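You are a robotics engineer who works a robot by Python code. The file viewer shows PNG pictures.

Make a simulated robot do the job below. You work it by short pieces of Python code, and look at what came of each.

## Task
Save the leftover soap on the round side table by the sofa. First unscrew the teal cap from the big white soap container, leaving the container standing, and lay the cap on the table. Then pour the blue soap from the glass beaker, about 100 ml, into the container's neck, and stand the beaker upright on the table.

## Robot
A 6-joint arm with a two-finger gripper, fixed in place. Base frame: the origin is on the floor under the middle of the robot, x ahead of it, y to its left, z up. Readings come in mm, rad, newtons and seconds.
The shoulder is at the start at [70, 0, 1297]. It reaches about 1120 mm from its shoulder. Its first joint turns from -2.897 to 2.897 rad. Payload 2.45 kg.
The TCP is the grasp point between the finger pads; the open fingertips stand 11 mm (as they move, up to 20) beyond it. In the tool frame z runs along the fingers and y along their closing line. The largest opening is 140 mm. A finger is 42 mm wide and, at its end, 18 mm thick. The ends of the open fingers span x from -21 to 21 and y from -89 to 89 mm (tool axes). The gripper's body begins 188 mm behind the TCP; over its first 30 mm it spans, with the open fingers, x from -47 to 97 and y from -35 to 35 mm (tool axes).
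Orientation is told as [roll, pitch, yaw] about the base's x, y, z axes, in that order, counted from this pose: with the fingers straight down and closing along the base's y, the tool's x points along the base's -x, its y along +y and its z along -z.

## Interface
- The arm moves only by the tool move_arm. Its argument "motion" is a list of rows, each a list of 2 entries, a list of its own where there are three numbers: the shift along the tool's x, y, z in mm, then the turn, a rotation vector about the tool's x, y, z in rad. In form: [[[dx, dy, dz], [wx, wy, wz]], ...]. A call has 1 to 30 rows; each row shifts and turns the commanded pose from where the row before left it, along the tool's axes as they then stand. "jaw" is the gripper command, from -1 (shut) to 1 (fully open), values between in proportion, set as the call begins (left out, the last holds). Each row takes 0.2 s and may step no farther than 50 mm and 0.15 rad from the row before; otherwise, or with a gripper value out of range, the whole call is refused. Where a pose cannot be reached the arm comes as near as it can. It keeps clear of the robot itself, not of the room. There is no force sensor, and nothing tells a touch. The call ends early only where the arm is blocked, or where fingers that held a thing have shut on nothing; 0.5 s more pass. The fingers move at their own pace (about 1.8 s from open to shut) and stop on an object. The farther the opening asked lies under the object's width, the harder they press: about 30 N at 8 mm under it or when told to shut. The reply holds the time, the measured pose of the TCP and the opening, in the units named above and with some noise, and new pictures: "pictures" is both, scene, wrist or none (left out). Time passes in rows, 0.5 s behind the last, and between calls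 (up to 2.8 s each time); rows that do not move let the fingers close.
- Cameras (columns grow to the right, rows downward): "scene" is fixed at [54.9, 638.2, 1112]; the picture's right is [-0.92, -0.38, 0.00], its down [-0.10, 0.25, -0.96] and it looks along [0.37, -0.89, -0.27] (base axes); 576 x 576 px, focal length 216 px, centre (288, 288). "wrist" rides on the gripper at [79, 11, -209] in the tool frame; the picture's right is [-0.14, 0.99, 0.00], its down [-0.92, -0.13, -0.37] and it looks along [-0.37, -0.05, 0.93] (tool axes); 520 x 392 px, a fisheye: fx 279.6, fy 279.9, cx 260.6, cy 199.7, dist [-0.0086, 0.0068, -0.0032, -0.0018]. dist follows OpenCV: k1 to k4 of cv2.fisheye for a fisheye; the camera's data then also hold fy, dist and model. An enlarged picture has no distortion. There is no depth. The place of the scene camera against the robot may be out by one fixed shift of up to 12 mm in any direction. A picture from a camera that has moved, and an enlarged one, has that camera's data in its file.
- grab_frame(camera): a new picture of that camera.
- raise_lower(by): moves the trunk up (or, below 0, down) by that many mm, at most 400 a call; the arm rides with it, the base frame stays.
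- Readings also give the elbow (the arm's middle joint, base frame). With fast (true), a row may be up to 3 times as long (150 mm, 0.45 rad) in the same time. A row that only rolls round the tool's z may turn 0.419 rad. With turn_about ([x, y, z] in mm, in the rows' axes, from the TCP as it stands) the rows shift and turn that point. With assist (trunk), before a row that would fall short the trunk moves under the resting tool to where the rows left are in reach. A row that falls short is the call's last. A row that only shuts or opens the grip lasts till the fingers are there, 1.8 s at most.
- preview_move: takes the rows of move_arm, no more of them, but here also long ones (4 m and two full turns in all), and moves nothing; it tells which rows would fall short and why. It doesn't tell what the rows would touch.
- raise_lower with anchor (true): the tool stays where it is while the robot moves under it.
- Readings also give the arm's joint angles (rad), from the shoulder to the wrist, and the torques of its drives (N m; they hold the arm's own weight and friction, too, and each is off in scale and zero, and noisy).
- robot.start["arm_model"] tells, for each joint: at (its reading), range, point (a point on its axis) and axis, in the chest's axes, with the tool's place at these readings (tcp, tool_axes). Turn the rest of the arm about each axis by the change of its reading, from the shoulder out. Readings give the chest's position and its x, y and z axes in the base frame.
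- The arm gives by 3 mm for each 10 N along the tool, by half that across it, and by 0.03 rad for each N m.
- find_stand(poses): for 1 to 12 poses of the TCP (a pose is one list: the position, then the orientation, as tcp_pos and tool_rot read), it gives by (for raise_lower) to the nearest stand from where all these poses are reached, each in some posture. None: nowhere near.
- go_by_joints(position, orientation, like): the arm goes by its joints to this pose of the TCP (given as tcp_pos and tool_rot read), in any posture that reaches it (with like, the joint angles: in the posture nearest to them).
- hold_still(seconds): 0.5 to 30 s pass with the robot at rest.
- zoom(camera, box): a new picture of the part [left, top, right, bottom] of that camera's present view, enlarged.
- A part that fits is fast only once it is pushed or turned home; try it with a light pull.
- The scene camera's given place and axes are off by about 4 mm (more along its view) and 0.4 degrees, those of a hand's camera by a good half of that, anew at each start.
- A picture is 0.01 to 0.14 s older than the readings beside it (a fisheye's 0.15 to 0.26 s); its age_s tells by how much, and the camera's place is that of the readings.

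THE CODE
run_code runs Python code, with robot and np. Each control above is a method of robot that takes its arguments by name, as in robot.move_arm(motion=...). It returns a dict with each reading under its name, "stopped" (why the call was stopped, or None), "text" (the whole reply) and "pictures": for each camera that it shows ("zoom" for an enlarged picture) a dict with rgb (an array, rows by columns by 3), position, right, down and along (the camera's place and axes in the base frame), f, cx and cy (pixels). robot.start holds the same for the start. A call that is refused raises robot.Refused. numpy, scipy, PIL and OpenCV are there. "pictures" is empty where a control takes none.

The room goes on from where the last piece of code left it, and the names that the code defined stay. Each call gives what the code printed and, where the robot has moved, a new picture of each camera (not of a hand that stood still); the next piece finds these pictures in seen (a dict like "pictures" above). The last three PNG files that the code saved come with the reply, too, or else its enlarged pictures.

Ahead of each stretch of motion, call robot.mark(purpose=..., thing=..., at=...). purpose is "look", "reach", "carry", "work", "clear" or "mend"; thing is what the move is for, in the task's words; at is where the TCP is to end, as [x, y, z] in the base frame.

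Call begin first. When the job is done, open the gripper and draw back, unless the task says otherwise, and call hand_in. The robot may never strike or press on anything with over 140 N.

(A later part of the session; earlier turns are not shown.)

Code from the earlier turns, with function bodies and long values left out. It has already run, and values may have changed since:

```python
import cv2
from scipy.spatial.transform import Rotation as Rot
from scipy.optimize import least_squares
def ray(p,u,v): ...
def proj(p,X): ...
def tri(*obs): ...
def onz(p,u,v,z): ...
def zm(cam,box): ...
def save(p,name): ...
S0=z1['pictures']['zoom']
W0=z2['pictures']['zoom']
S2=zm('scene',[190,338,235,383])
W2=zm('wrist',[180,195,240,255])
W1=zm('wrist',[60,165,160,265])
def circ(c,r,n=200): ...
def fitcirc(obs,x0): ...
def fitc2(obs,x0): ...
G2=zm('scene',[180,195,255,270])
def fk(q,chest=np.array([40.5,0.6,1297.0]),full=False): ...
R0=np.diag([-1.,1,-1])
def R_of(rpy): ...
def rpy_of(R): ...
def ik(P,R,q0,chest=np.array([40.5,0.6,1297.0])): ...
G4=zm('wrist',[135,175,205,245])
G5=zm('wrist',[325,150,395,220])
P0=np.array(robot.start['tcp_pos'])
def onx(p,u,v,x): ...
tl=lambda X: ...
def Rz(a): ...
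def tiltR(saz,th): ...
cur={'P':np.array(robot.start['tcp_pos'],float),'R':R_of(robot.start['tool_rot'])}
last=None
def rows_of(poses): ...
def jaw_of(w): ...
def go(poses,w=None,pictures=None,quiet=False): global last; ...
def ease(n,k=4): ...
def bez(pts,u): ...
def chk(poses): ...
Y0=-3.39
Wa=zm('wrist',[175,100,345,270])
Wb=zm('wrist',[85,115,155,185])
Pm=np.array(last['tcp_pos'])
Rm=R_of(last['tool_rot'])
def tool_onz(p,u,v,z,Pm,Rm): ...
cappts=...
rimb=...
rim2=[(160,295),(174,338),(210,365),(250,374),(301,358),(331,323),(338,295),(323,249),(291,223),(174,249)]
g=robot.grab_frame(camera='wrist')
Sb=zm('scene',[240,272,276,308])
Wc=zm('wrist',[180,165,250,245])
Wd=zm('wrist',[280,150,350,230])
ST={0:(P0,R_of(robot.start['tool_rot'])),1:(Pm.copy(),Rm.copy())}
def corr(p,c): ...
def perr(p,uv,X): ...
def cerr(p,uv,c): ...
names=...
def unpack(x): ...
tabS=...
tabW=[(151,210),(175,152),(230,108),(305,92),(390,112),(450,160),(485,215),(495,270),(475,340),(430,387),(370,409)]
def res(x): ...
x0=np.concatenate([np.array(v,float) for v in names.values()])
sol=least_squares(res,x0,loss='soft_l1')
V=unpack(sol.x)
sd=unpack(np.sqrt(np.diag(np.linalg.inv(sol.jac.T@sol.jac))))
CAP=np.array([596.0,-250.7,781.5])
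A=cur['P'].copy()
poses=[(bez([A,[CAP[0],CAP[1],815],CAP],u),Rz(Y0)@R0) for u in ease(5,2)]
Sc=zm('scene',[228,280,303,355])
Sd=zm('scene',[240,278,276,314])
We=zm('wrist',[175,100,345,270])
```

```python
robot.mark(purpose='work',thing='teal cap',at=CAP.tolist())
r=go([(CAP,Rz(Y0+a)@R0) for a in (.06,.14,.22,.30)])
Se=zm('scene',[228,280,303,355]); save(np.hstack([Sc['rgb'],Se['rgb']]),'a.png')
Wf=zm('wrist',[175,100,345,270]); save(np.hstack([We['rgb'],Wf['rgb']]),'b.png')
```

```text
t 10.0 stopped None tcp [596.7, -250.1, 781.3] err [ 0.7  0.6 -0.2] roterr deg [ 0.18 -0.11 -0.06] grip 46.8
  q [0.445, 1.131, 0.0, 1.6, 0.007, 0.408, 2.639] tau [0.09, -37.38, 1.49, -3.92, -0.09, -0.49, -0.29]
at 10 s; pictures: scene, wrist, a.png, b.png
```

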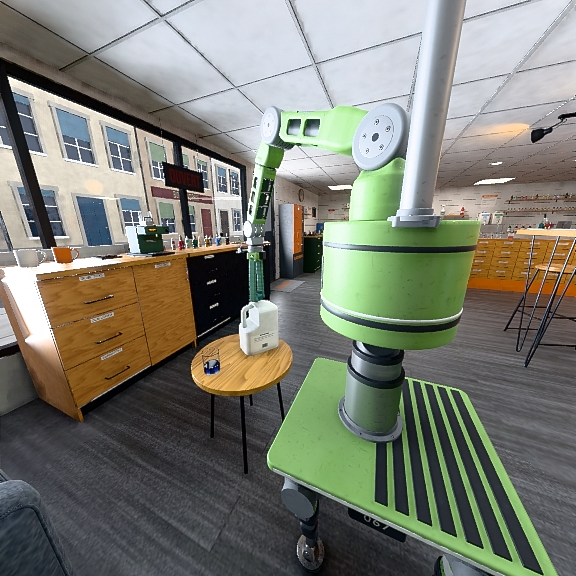

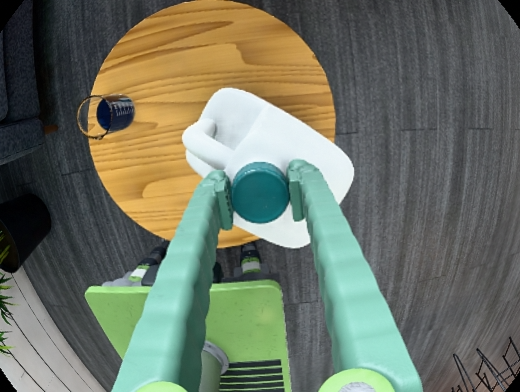

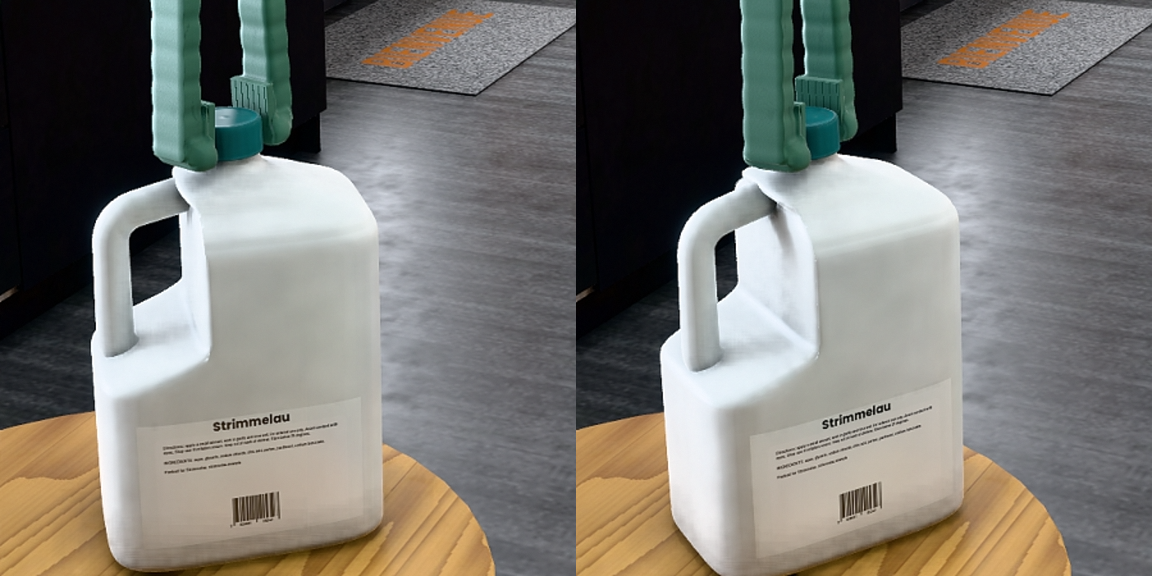

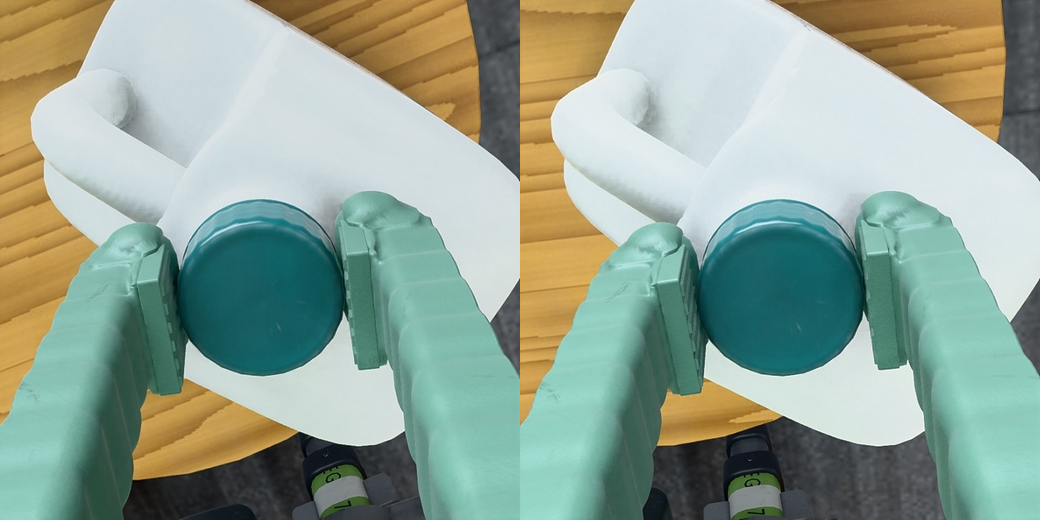

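```python
robot.mark(purpose='mend',thing='soap container',at=CAP.tolist())
r=go([(CAP,Rz(Y0+a)@R0) for a in (.22,.11,.03,0)]+[(CAP-[0,0,d],Rz(Y0)@R0) for d in (3,6,8)])
Sf=zm('scene',[240,278,276,314]); save(np.hstack([Sd['rgb'],Sf['rgb']]),'a.png')
```

```text
t 11.5 stopped None tcp [596.2, -250.4, 780.9] err [0.2 0.3 7.4] roterr deg [-0.07 -0.04  0.45] grip 46.8
  q [0.445, 1.134, 0.0, 1.597, 0.003, 0.41, 2.936] tau [-0.8, -25.14, 2.02, -3.07, 0.27, -1.65, 0.01]
at 12 s; pictures: scene, wrist, a.png
```

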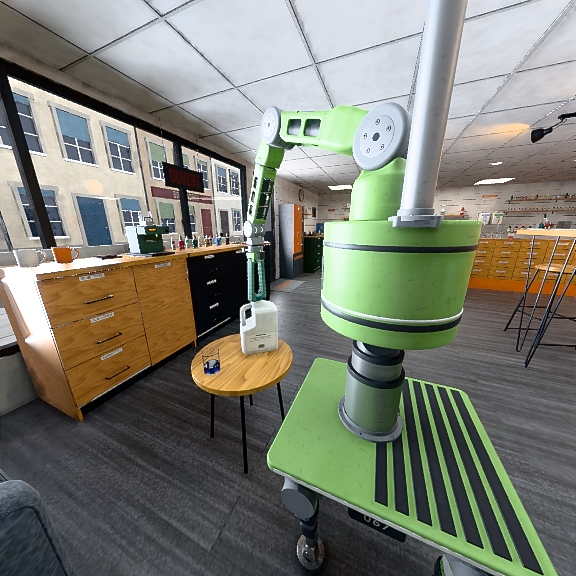

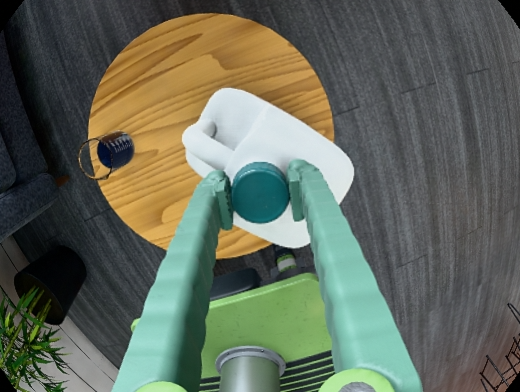

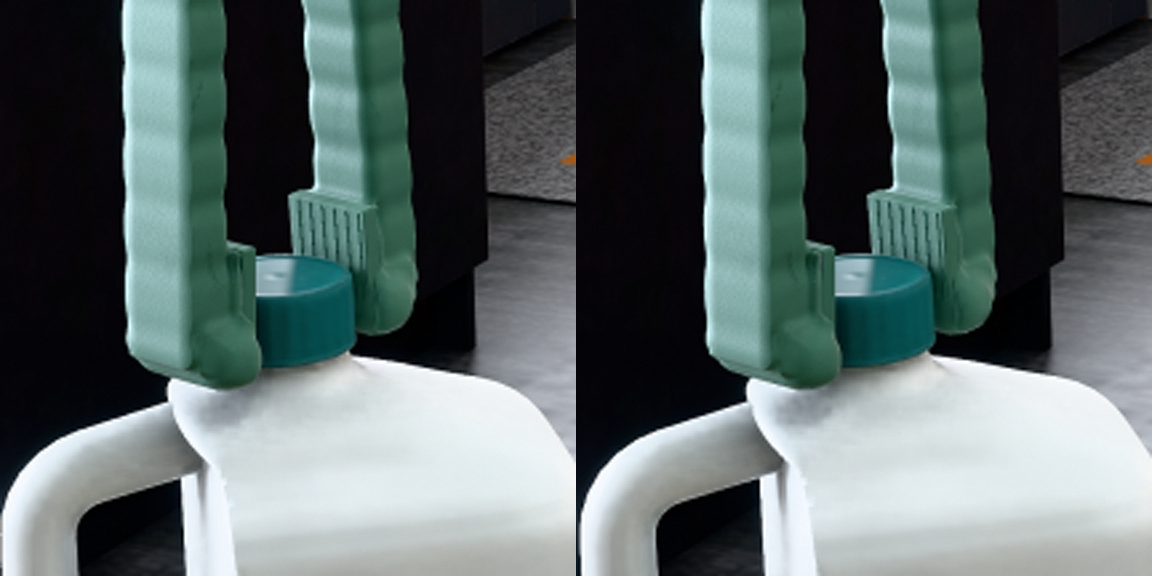

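```python
robot.mark(purpose='work',thing='teal cap',at=CAP.tolist())
r=go([(CAP-[0,0,8],Rz(Y0+a)@R0) for a in (.06,.14,.22,.30)])
Se=zm('scene',[228,280,303,355]); save(np.hstack([Sc['rgb'],Se['rgb']]),'a.png')
Wf=zm('wrist',[175,100,345,270]); save(np.hstack([We['rgb'],Wf['rgb']]),'b.png')
```

```text
t 12.6 stopped None tcp [598.6, -251.9, 781.3] err [ 2.6 -1.2  7.8] roterr deg [-0.04 -0.35 -1.09] grip 46.8
  q [0.445, 1.134, 0.0, 1.597, 0.0, 0.407, 2.665] tau [0.02, -24.29, 1.71, -1.84, -0.37, -0.45, -0.46]
at 13 s; pictures: scene, wrist, a.png, b.png
```

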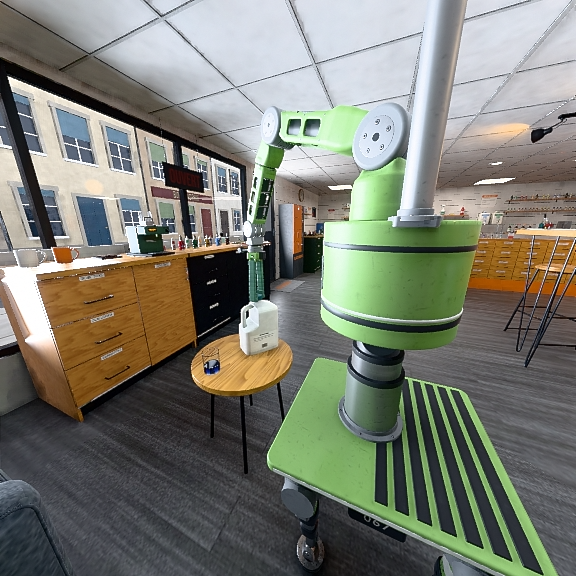

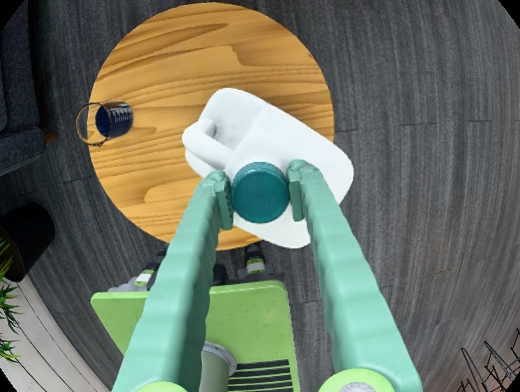

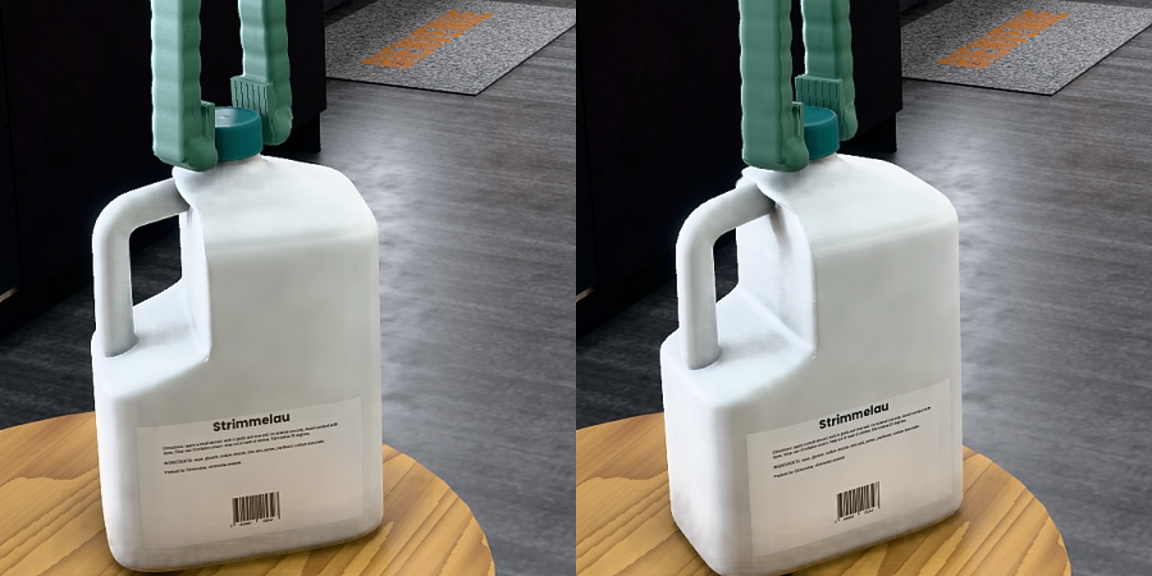

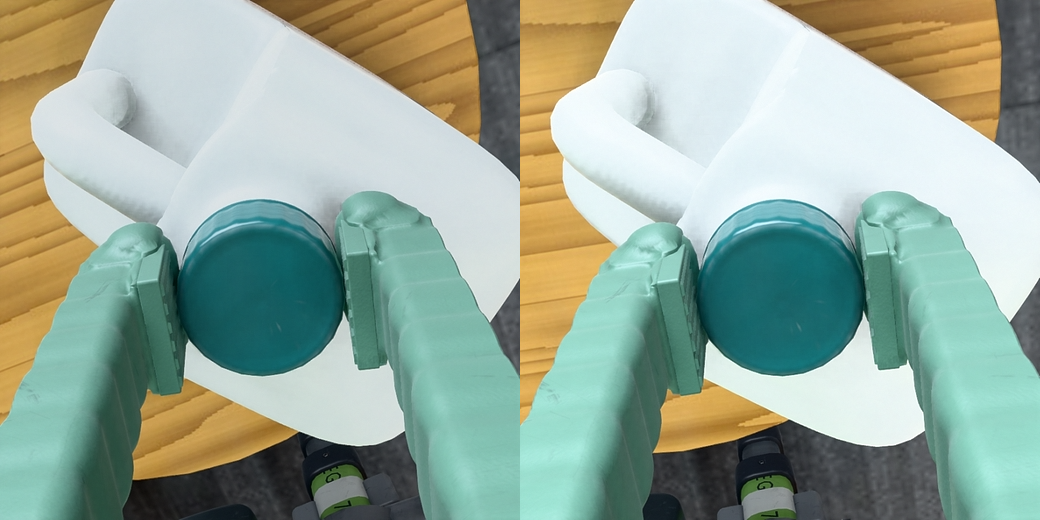

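```python
robot.mark(purpose='mend',thing='soap container',at=CAP.tolist())
r=go([(CAP-[0,0,d],Rz(Y0+a)@R0) for d,a in [(2,.27),(1,.19),(1,.09),(1,0),(5,-.01),(10,-.01),(13,-.01),(15,-.01)]])
Sf=zm('scene',[240,278,276,314]); save(np.hstack([Sd['rgb'],Sf['rgb']]),'a.png')
```

```text
t 14.5 stopped None tcp [598.4, -251.7, 781.3] err [ 2.4 -1.  14.8] roterr deg [-0.21 -0.12  0.68] grip 46.8
  q [0.443, 1.138, 0.0, 1.59, -0.003, 0.412, 2.948] tau [1.87, -13.88, 1.82, -1.42, -0.03, -1.73, -0.01]
at 15 s; pictures: scene, wrist, a.png
```

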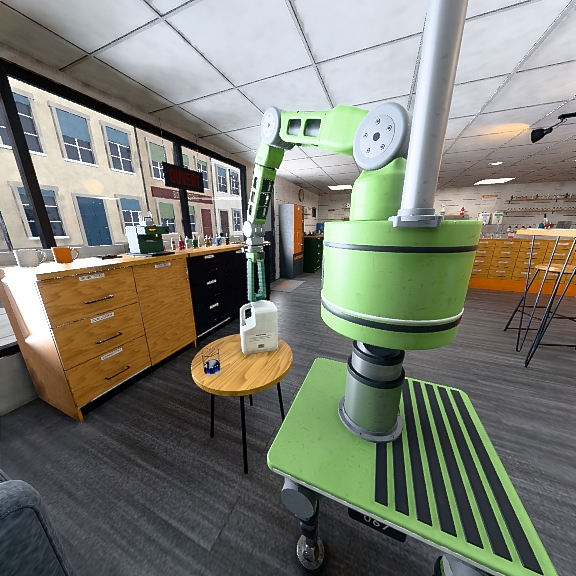

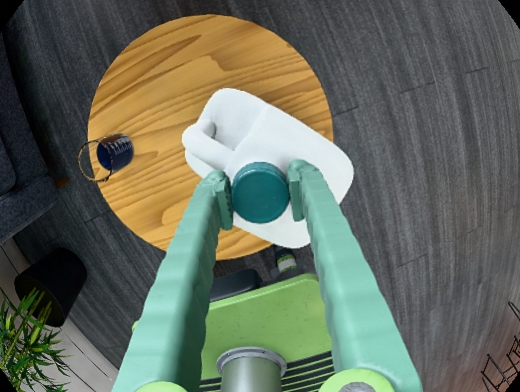

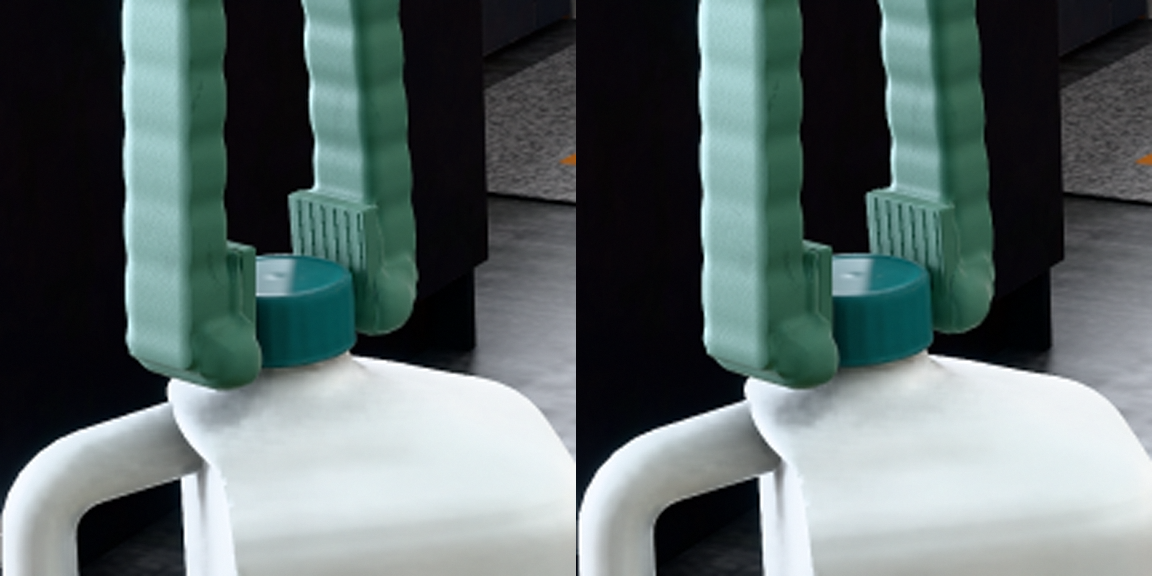

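```python
robot.mark(purpose='work',thing='teal cap',at=CAP.tolist())
r=go([(CAP-[0,0,15],Rz(Y0+a)@R0) for a in (.04,.11,.18)])
Se=zm('scene',[228,280,303,355]); save(np.hstack([Sc['rgb'],Se['rgb']]),'a.png')
Wf=zm('wrist',[175,100,345,270]); save(np.hstack([We['rgb'],Wf['rgb']]),'b.png')
```

```text
t 15.4 stopped None tcp [598.5, -251.6, 781.1] err [ 2.5 -0.9 14.6] roterr deg [ 0.04 -0.18 -1.44] grip 46.8
  q [0.445, 1.138, 0.0, 1.59, 0.002, 0.414, 2.787] tau [-0.68, -15.36, 2.01, -0.74, -0.23, -1.91, -0.5]
at 15 s; pictures: scene, wrist, a.png, b.png
```

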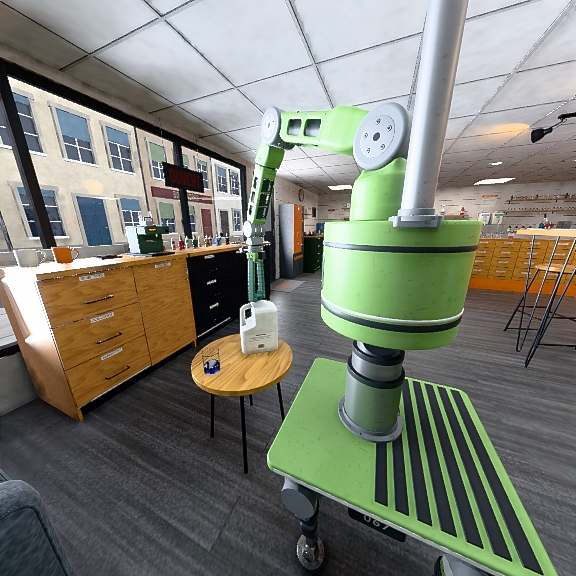

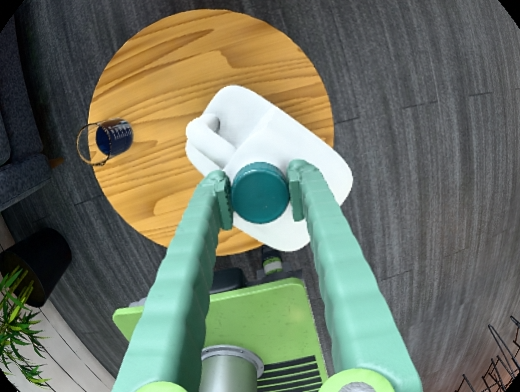

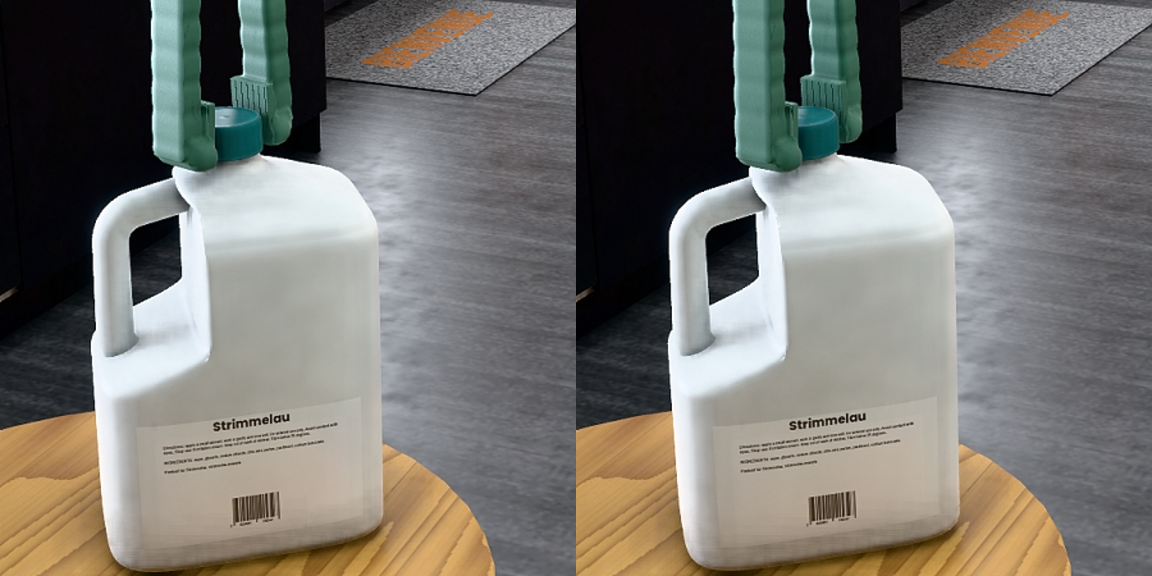

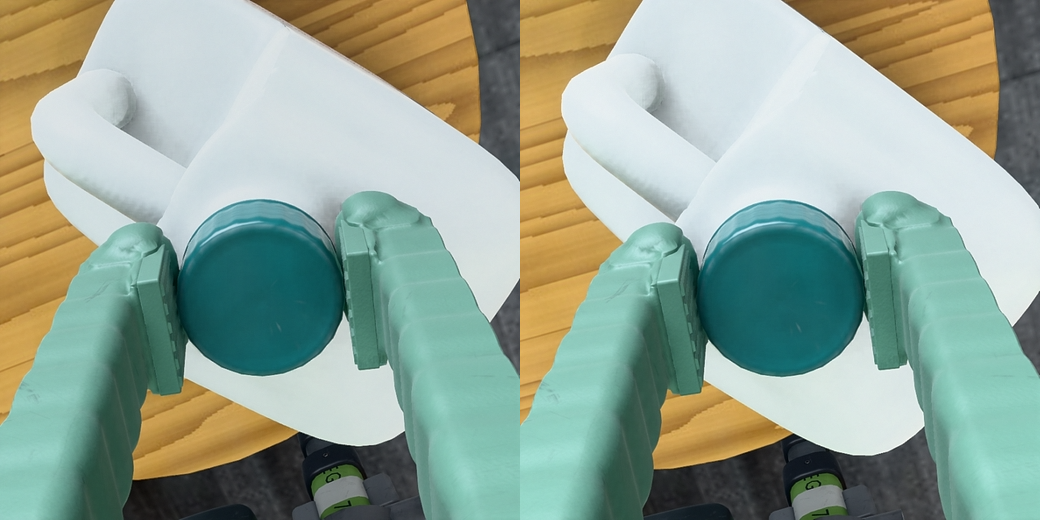

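```python
CAP=np.array([597.0,-251.2,781.5])
r=go([(CAP-[0,0,16.5],Rz(Y0+a)@R0) for a in (.22,.30,.40,.50,.58)])
Se=zm('scene',[228,280,303,355]); save(np.hstack([Sc['rgb'],Se['rgb']]),'a.png')
Wf=zm('wrist',[175,100,345,270]); save(np.hstack([We['rgb'],Wf['rgb']]),'b.png')
```

```text
t 16.7 stopped None tcp [598.6, -251.4, 781.2] err [ 1.6 -0.2 16.2] roterr deg [ 0.16 -0.13 -0.29] grip 46.8
  q [0.445, 1.14, 0.0, 1.585, 0.005, 0.419, 2.363] tau [0.13, -14.95, 1.63, -1.39, -0.05, -2.51, -0.23]
at 17 s; pictures: scene, wrist, a.png, b.png
```

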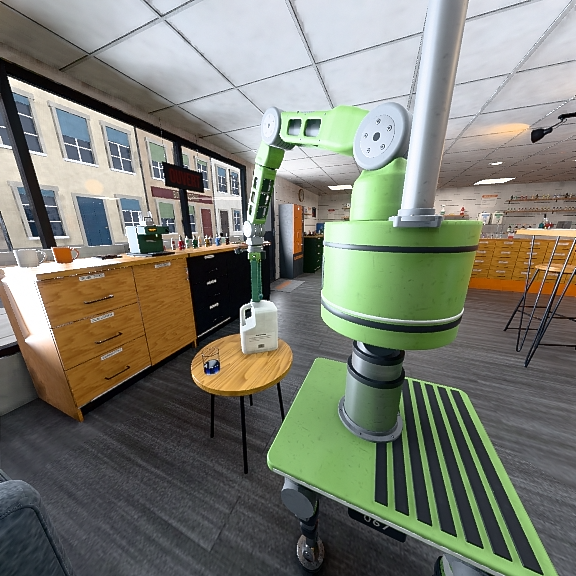

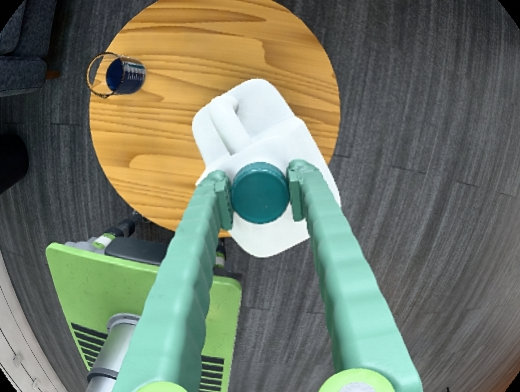

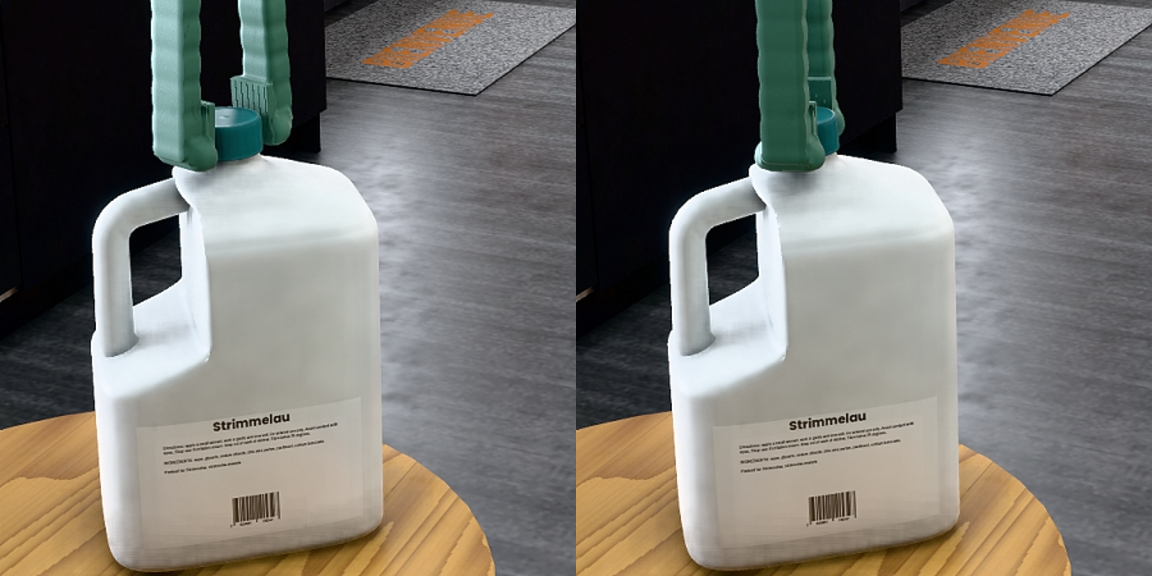

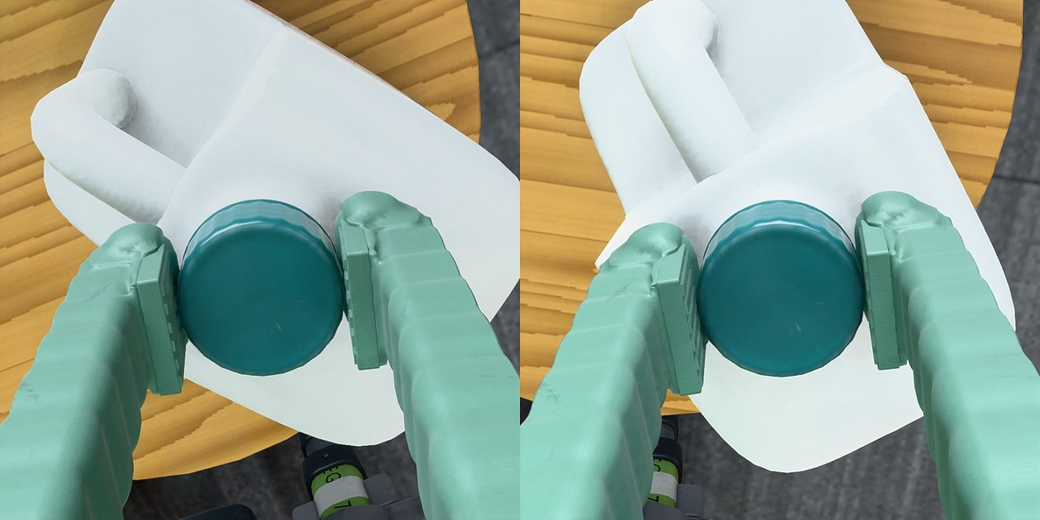

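```python
CAP=np.array([597.6,-251.4,781.5])
aa=np.linspace(.58,3.2,19)[1:]
r=go([(CAP-[0,0,np.interp(a,[.58,1.5,3.2],[16.5,7,4])],Rz(Y0+a)@R0) for a in aa])
Se=zm('scene',[228,280,303,355]); save(np.hstack([Sc['rgb'],Se['rgb']]),'a.png')
Sf=zm('scene',[240,278,276,314]); save(np.hstack([Sd['rgb'],Sf['rgb']]),'b.png')
LOG=[]
def station(name,boxes):
    d={'P':np.array(last['tcp_pos']),'R':R_of(last['tool_rot']),'name':name}
    for k,b in boxes.items(): d[k]=zm('wrist',b)
    LOG.append(d);return d
```

```text
t 20.6 stopped None tcp [597.2, -252.3, 783.8] err [-0.4 -0.9  6.3] roterr deg [-0.1   0.08 -0.34] grip 46.8
  q [0.443, 1.131, 0.0, 1.595, -0.007, 0.417, -0.243] tau [-0.95, -31.4, 1.98, -3.99, 0.36, -1.84, -0.2]
at 21 s; pictures: scene, wrist, a.png, b.png
```

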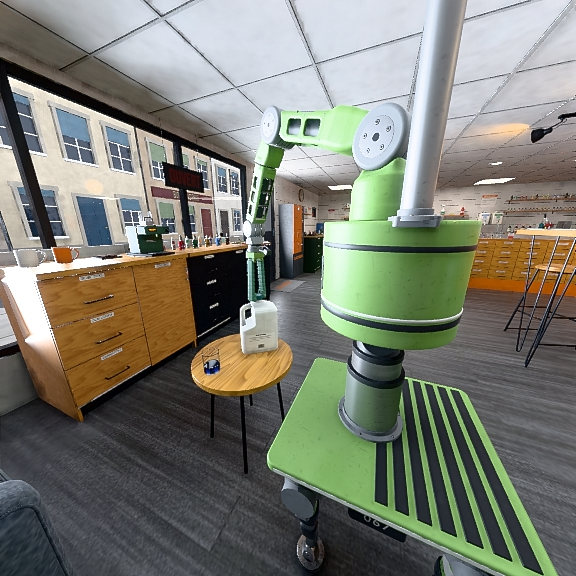

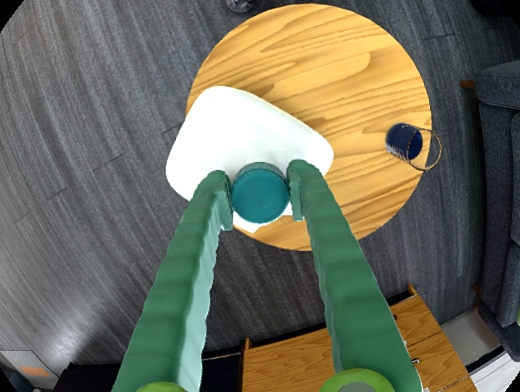

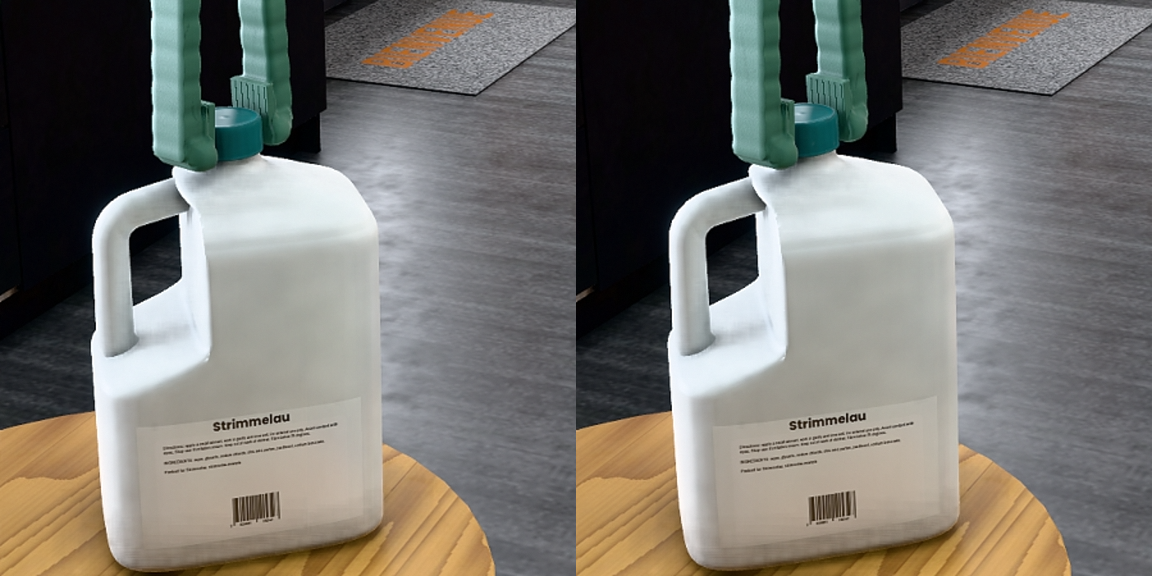

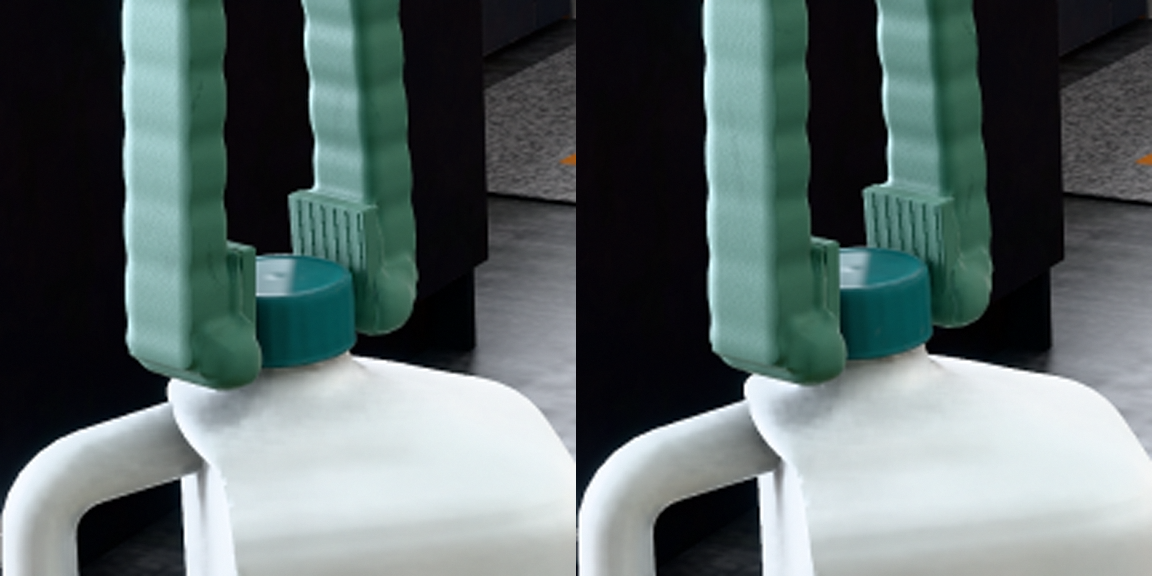

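```python
st2=station('half',{'bk':[378,112,448,182]}); save(st2['bk'],'c.png')
aa=np.linspace(3.2,5.9,20)[1:]
r=go([(CAP+[0,0,np.interp(a,[3.2,4,5.9],[-4,-1,2.5])],Rz(Y0+a)@R0) for a in aa])
Se=zm('scene',[228,280,303,355]); save(np.hstack([Sc['rgb'],Se['rgb']]),'a.png')
Sf=zm('scene',[240,278,276,314]); save(np.hstack([Sd['rgb'],Sf['rgb']]),'b.png')
```

```text
t 24.7 stopped None tcp [598.8, -251.8, 784.5] err [ 1.2 -0.4  0.5] roterr deg [-0.13  0.02 -0.11] grip 46.8
  q [0.443, 1.127, 0.0, 1.597, -0.007, 0.417, -2.946] tau [-0.13, -37.23, 1.84, -3.74, -0.01, -0.24, -0.22]
at 25 s; pictures: scene, wrist, c.png, a.png, b.png
```

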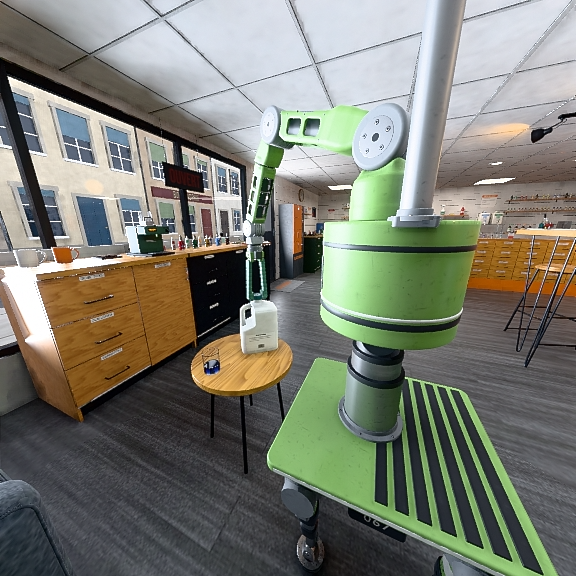

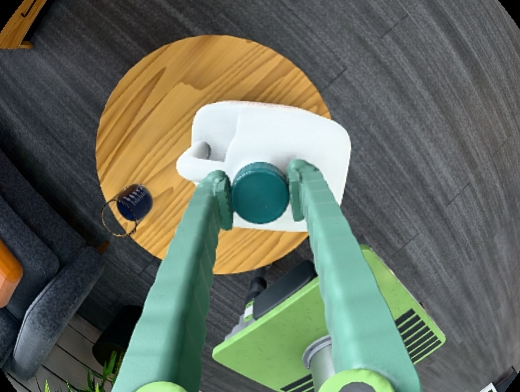

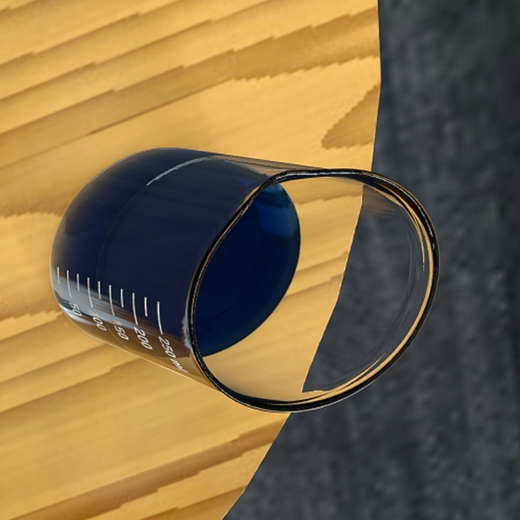

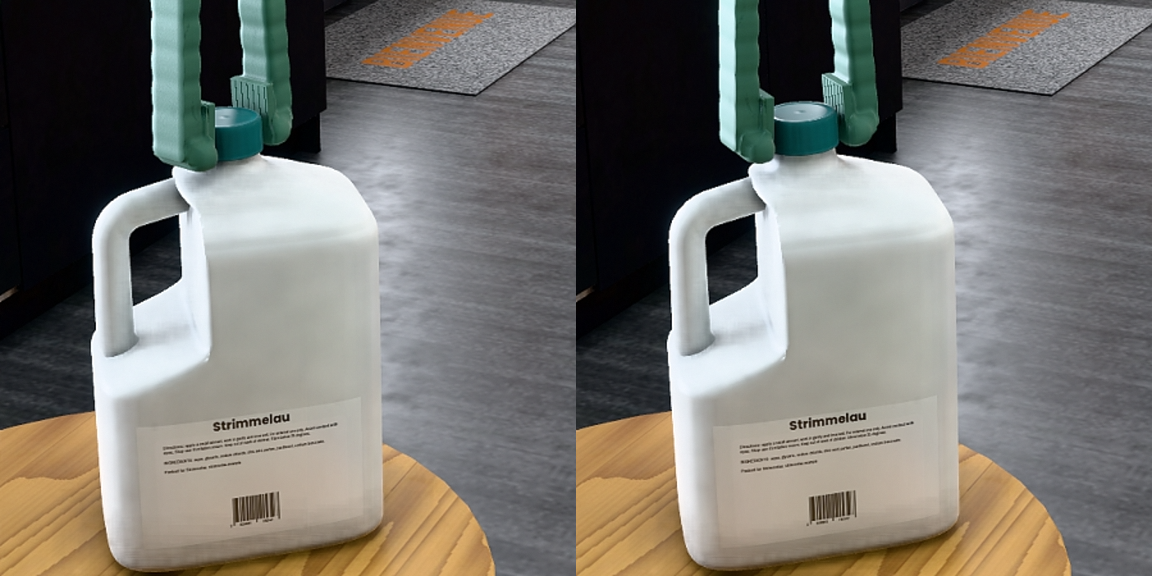

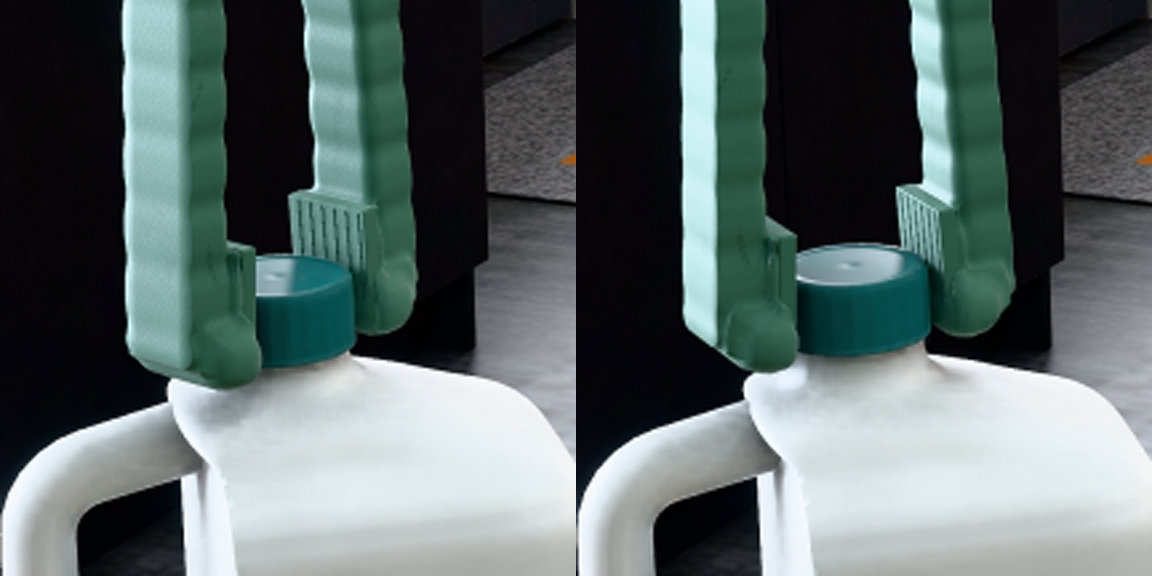

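```python
st3=station('full',{'bk':[92,175,162,245]})
r=go([(CAP+[0,0,d],Rz(Y0+5.9)@R0) for d in (4.5,7)])
Sg=zm('scene',[228,280,303,355]); save(np.hstack([Se['rgb'],Sg['rgb']]),'a.png')
Sh=zm('scene',[240,278,276,314]); save(np.hstack([Sf['rgb'],Sh['rgb']]),'b.png')
def shift(a,b,box):
    l,t,r_,bb=box;f=lambda p:cv2.cvtColor(p['rgb'],cv2.COLOR_RGB2GRAY).astype(np.float32)
    m=cv2.matchTemplate(f(b),f(a)[t:bb,l:r_],cv2.TM_CCOEFF_NORMED);_,s,_,loc=cv2.minMaxLoc(m);return loc[0]-l,loc[1]-t,round(s,2)
print('cap',shift(Sf,Sh,(230,235,330,320)),'body',shift(Sf,Sh,(40,400,230,540)))
```

```text
t 25.4 stopped None tcp [599.2, -250.2, 789.7] err [1.6 1.2 1.2] roterr deg [-0.11 -0.06 -0.17] grip 46.8
  q [0.442, 1.115, 0.0, 1.606, -0.007, 0.419, -2.943] tau [0.05, -36.7, 1.68, -4.17, 0.02, -0.13, -0.17]
cap (-2, -16, 1.0) body (0, 0, 1.0)
at 25 s; pictures: scene, wrist, a.png, b.png
```

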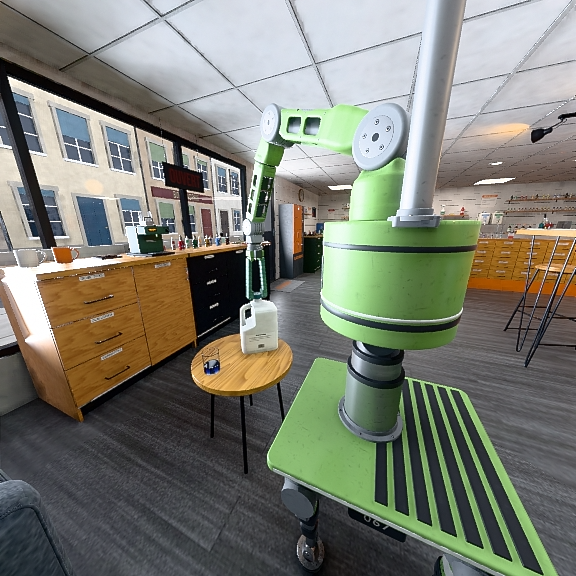

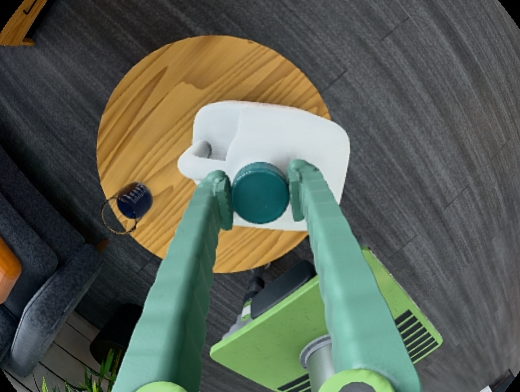

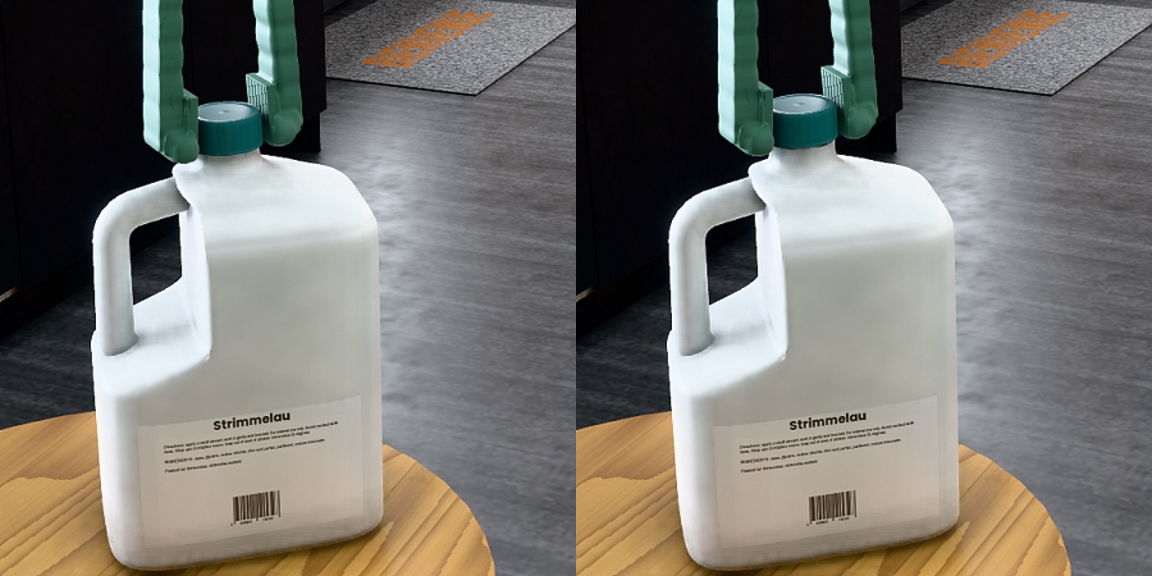

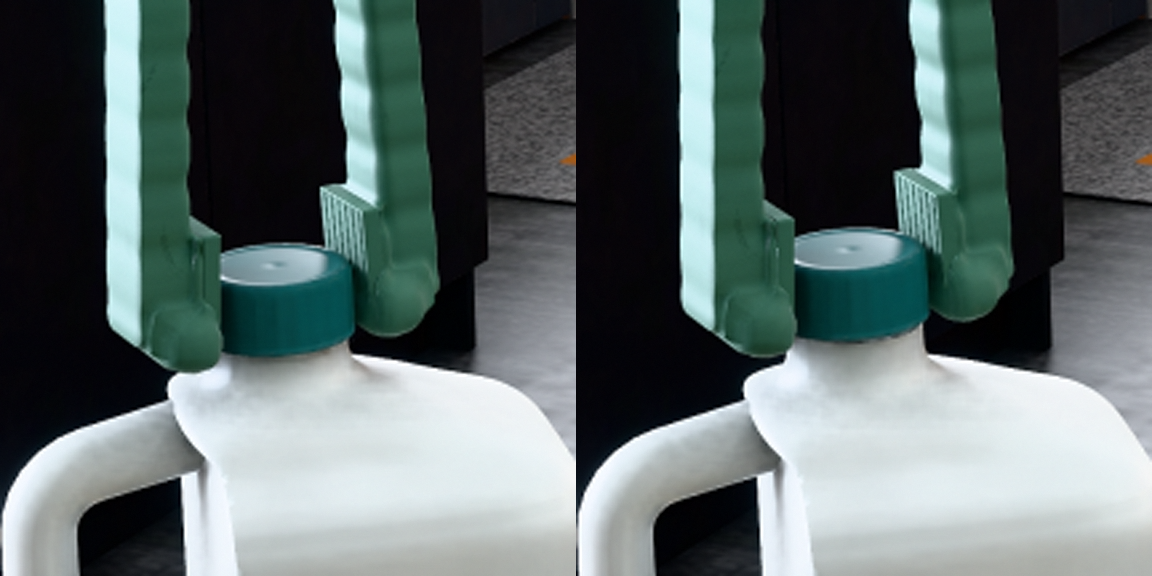

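```python
from scipy.interpolate import PchipInterpolator
def spline(pts):
    pts=np.array(pts,float);s=np.r_[0,np.cumsum(np.linalg.norm(np.diff(pts,axis=0),axis=1))];return PchipInterpolator(s/s[-1],pts)
PL=np.array([520,-30,519.])
sp=spline([cur['P'],[597.6,-251.4,825],[590,-225,845],[545,-90,825],[520,-30,720],[520,-30,545]])
y1=Y0+5.9;y2=-1.0
us=ease(30,6)
ys=np.r_[[y1]*4,y1+(y2-y1)*ease(26,3)]
poses=[(sp(u),Rz(y)@R0) for u,y in zip(us,ys)]
print(np.array([np.r_[p,y] for (p,_),y in zip(poses,ys)]))
chk(poses)
robot.mark(purpose='carry',thing='teal cap',at=PL.tolist())
r=go(poses)
Si=zm('scene',[205,335,265,395]); save(Si,'a.png')
Sj=zm('scene',[240,278,276,314]); save(Sj,'b.png')
st4=station('capdown',{'mid':[130,40,390,300]}); save(st4['mid'],'c.png')
```

```text
[[ 597.6  -251.4   792.59    2.51]
 [ 597.6  -251.4   800.42    2.51]
 [ 597.6  -251.4   811.16    2.51]
 [ 597.6  -251.4   823.24    2.51]
 [ 595.46 -243.8   836.54    2.46]
 [ 589.67 -223.92  845.      2.36]
 [ 583.94 -205.32  844.44    2.22]
 [ 577.43 -184.8   842.96    2.07]
 [ 570.48 -163.38  840.64    1.93]
 [ 563.41 -142.1   837.57    1.78]
 [ 556.55 -121.97  833.84    1.63]
 [ 550.21 -104.02  829.52    1.49]
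 [ 544.72  -89.27  824.71    1.34]
 [ 539.36  -75.76  815.73    1.19]
 [ 533.78  -62.18  800.86    1.05]
 [ 528.5   -49.67  781.96    0.9 ]
 [ 524.09  -39.38  760.84    0.76]
 [ 521.07  -32.44  739.37    0.61]
 [ 520.    -30.    719.37    0.46]
 [ 520.    -30.    700.39    0.32]
 [ 520.    -30.    681.02    0.17]
 [ 520.    -30.    661.24    0.02]
 [ 520.    -30.    641.05   -0.12]
 [ 520.    -30.    620.45   -0.27]
 [ 520.    -30.    599.42   -0.42]
 [ 520.    -30.    581.58   -0.56]
 [ 520.    -30.    567.09   -0.71]
 [ 520.    -30.    556.1    -0.85]
 [ 520.    -30.    548.71   -0.95]
 [ 520.    -30.    545.     -1.  ]]
n 30 max step 23.898034169581738 0.14625000000000066
every row is in reach
t 32.1 stopped None tcp [520.7, -30.5, 545.3] err [ 0.7 -0.5  0.3] roterr deg [-0.3   0.15 -0.  ] grip 46.6
  q [0.065, 1.588, 0.0, 1.56, 0.801, -0.007, 0.134] tau [0.49, -34.38, 1.79, -0.32, -0.07, -0.37, -0.14]
at 32 s; pictures: scene, wrist, a.png, b.png, c.png
```

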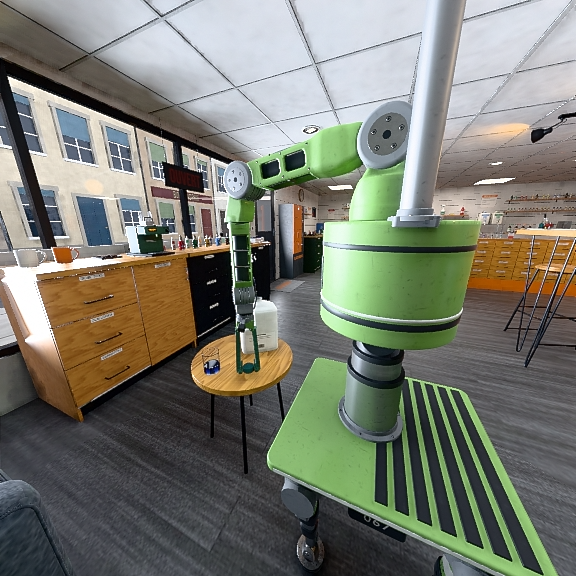

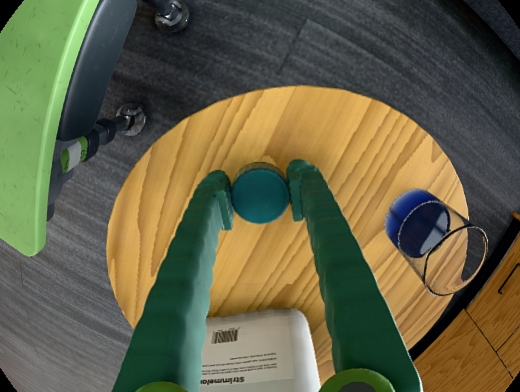

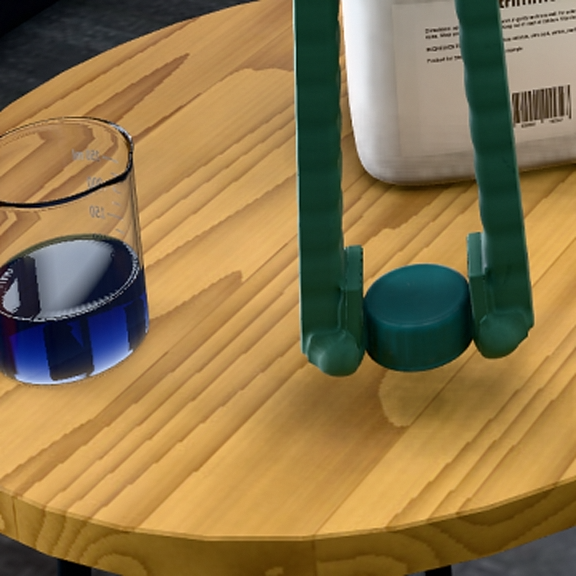

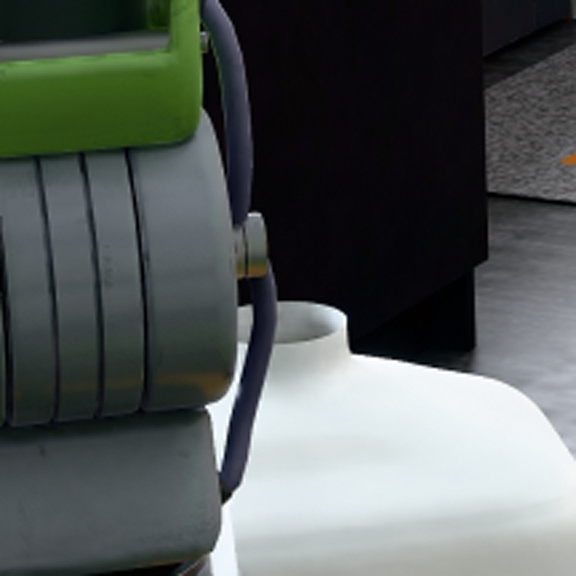

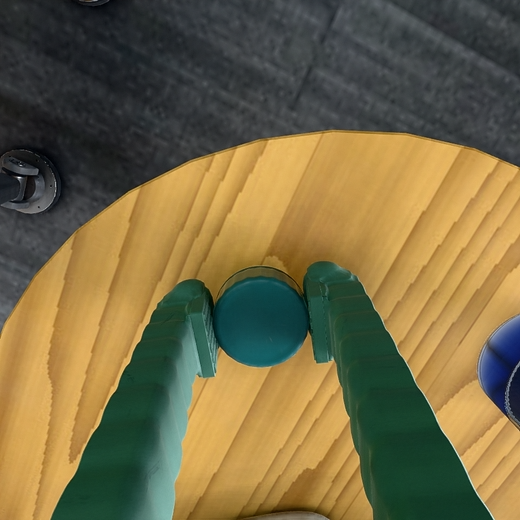

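```python
st4['bk']=zm('wrist',[375,180,497,302]); save(st4['bk'],'a.png'); save(st3['bk'],'b.png')
st4['full']=seen['wrist']
s=lambda p:corr(p,V['cs']);w=lambda p:corr(p,V['cw'])
print('cap',tri((s(Si),417,291),(w(st4['mid']),260,322)))
print('g1',tri((s(Si),239,273),(w(st4['mid']),447,397)))
print('g2',tri((s(Si),405,426),(w(st4['mid']),272,255)))
def ortho(p,z,x0,x1,y0,y1,res=.5):
    xs=np.arange(x0,x1,res);ys=np.arange(y0,y1,res);X,Y=np.meshgrid(xs,ys)
    uv=proj(p,np.stack([X.ravel(),Y.ravel(),np.full(X.size,z)],1)).astype(np.float32)
    return cv2.remap(p['rgb'],uv[:,0].reshape(X.shape)-.5,uv[:,1].reshape(X.shape)-.5,cv2.INTER_LINEAR)
save(np.hstack([ortho(s(Si),498,440,680,-150,90),ortho(w(st4['mid']),498,440,680,-150,90),ortho(w(W0),498,440,680,-150,90)]),'c.png')
```

```text
cap (array([519.1, -29.1, 552.5]), [1.0, 1.0])
g1 (array([626. , -33. , 534.3]), [7.7, 7.7])
g2 (array([516.3,  -8.8, 498.7]), [1.8, 1.8])
at 32 s; pictures: a.png, b.png, c.png
```

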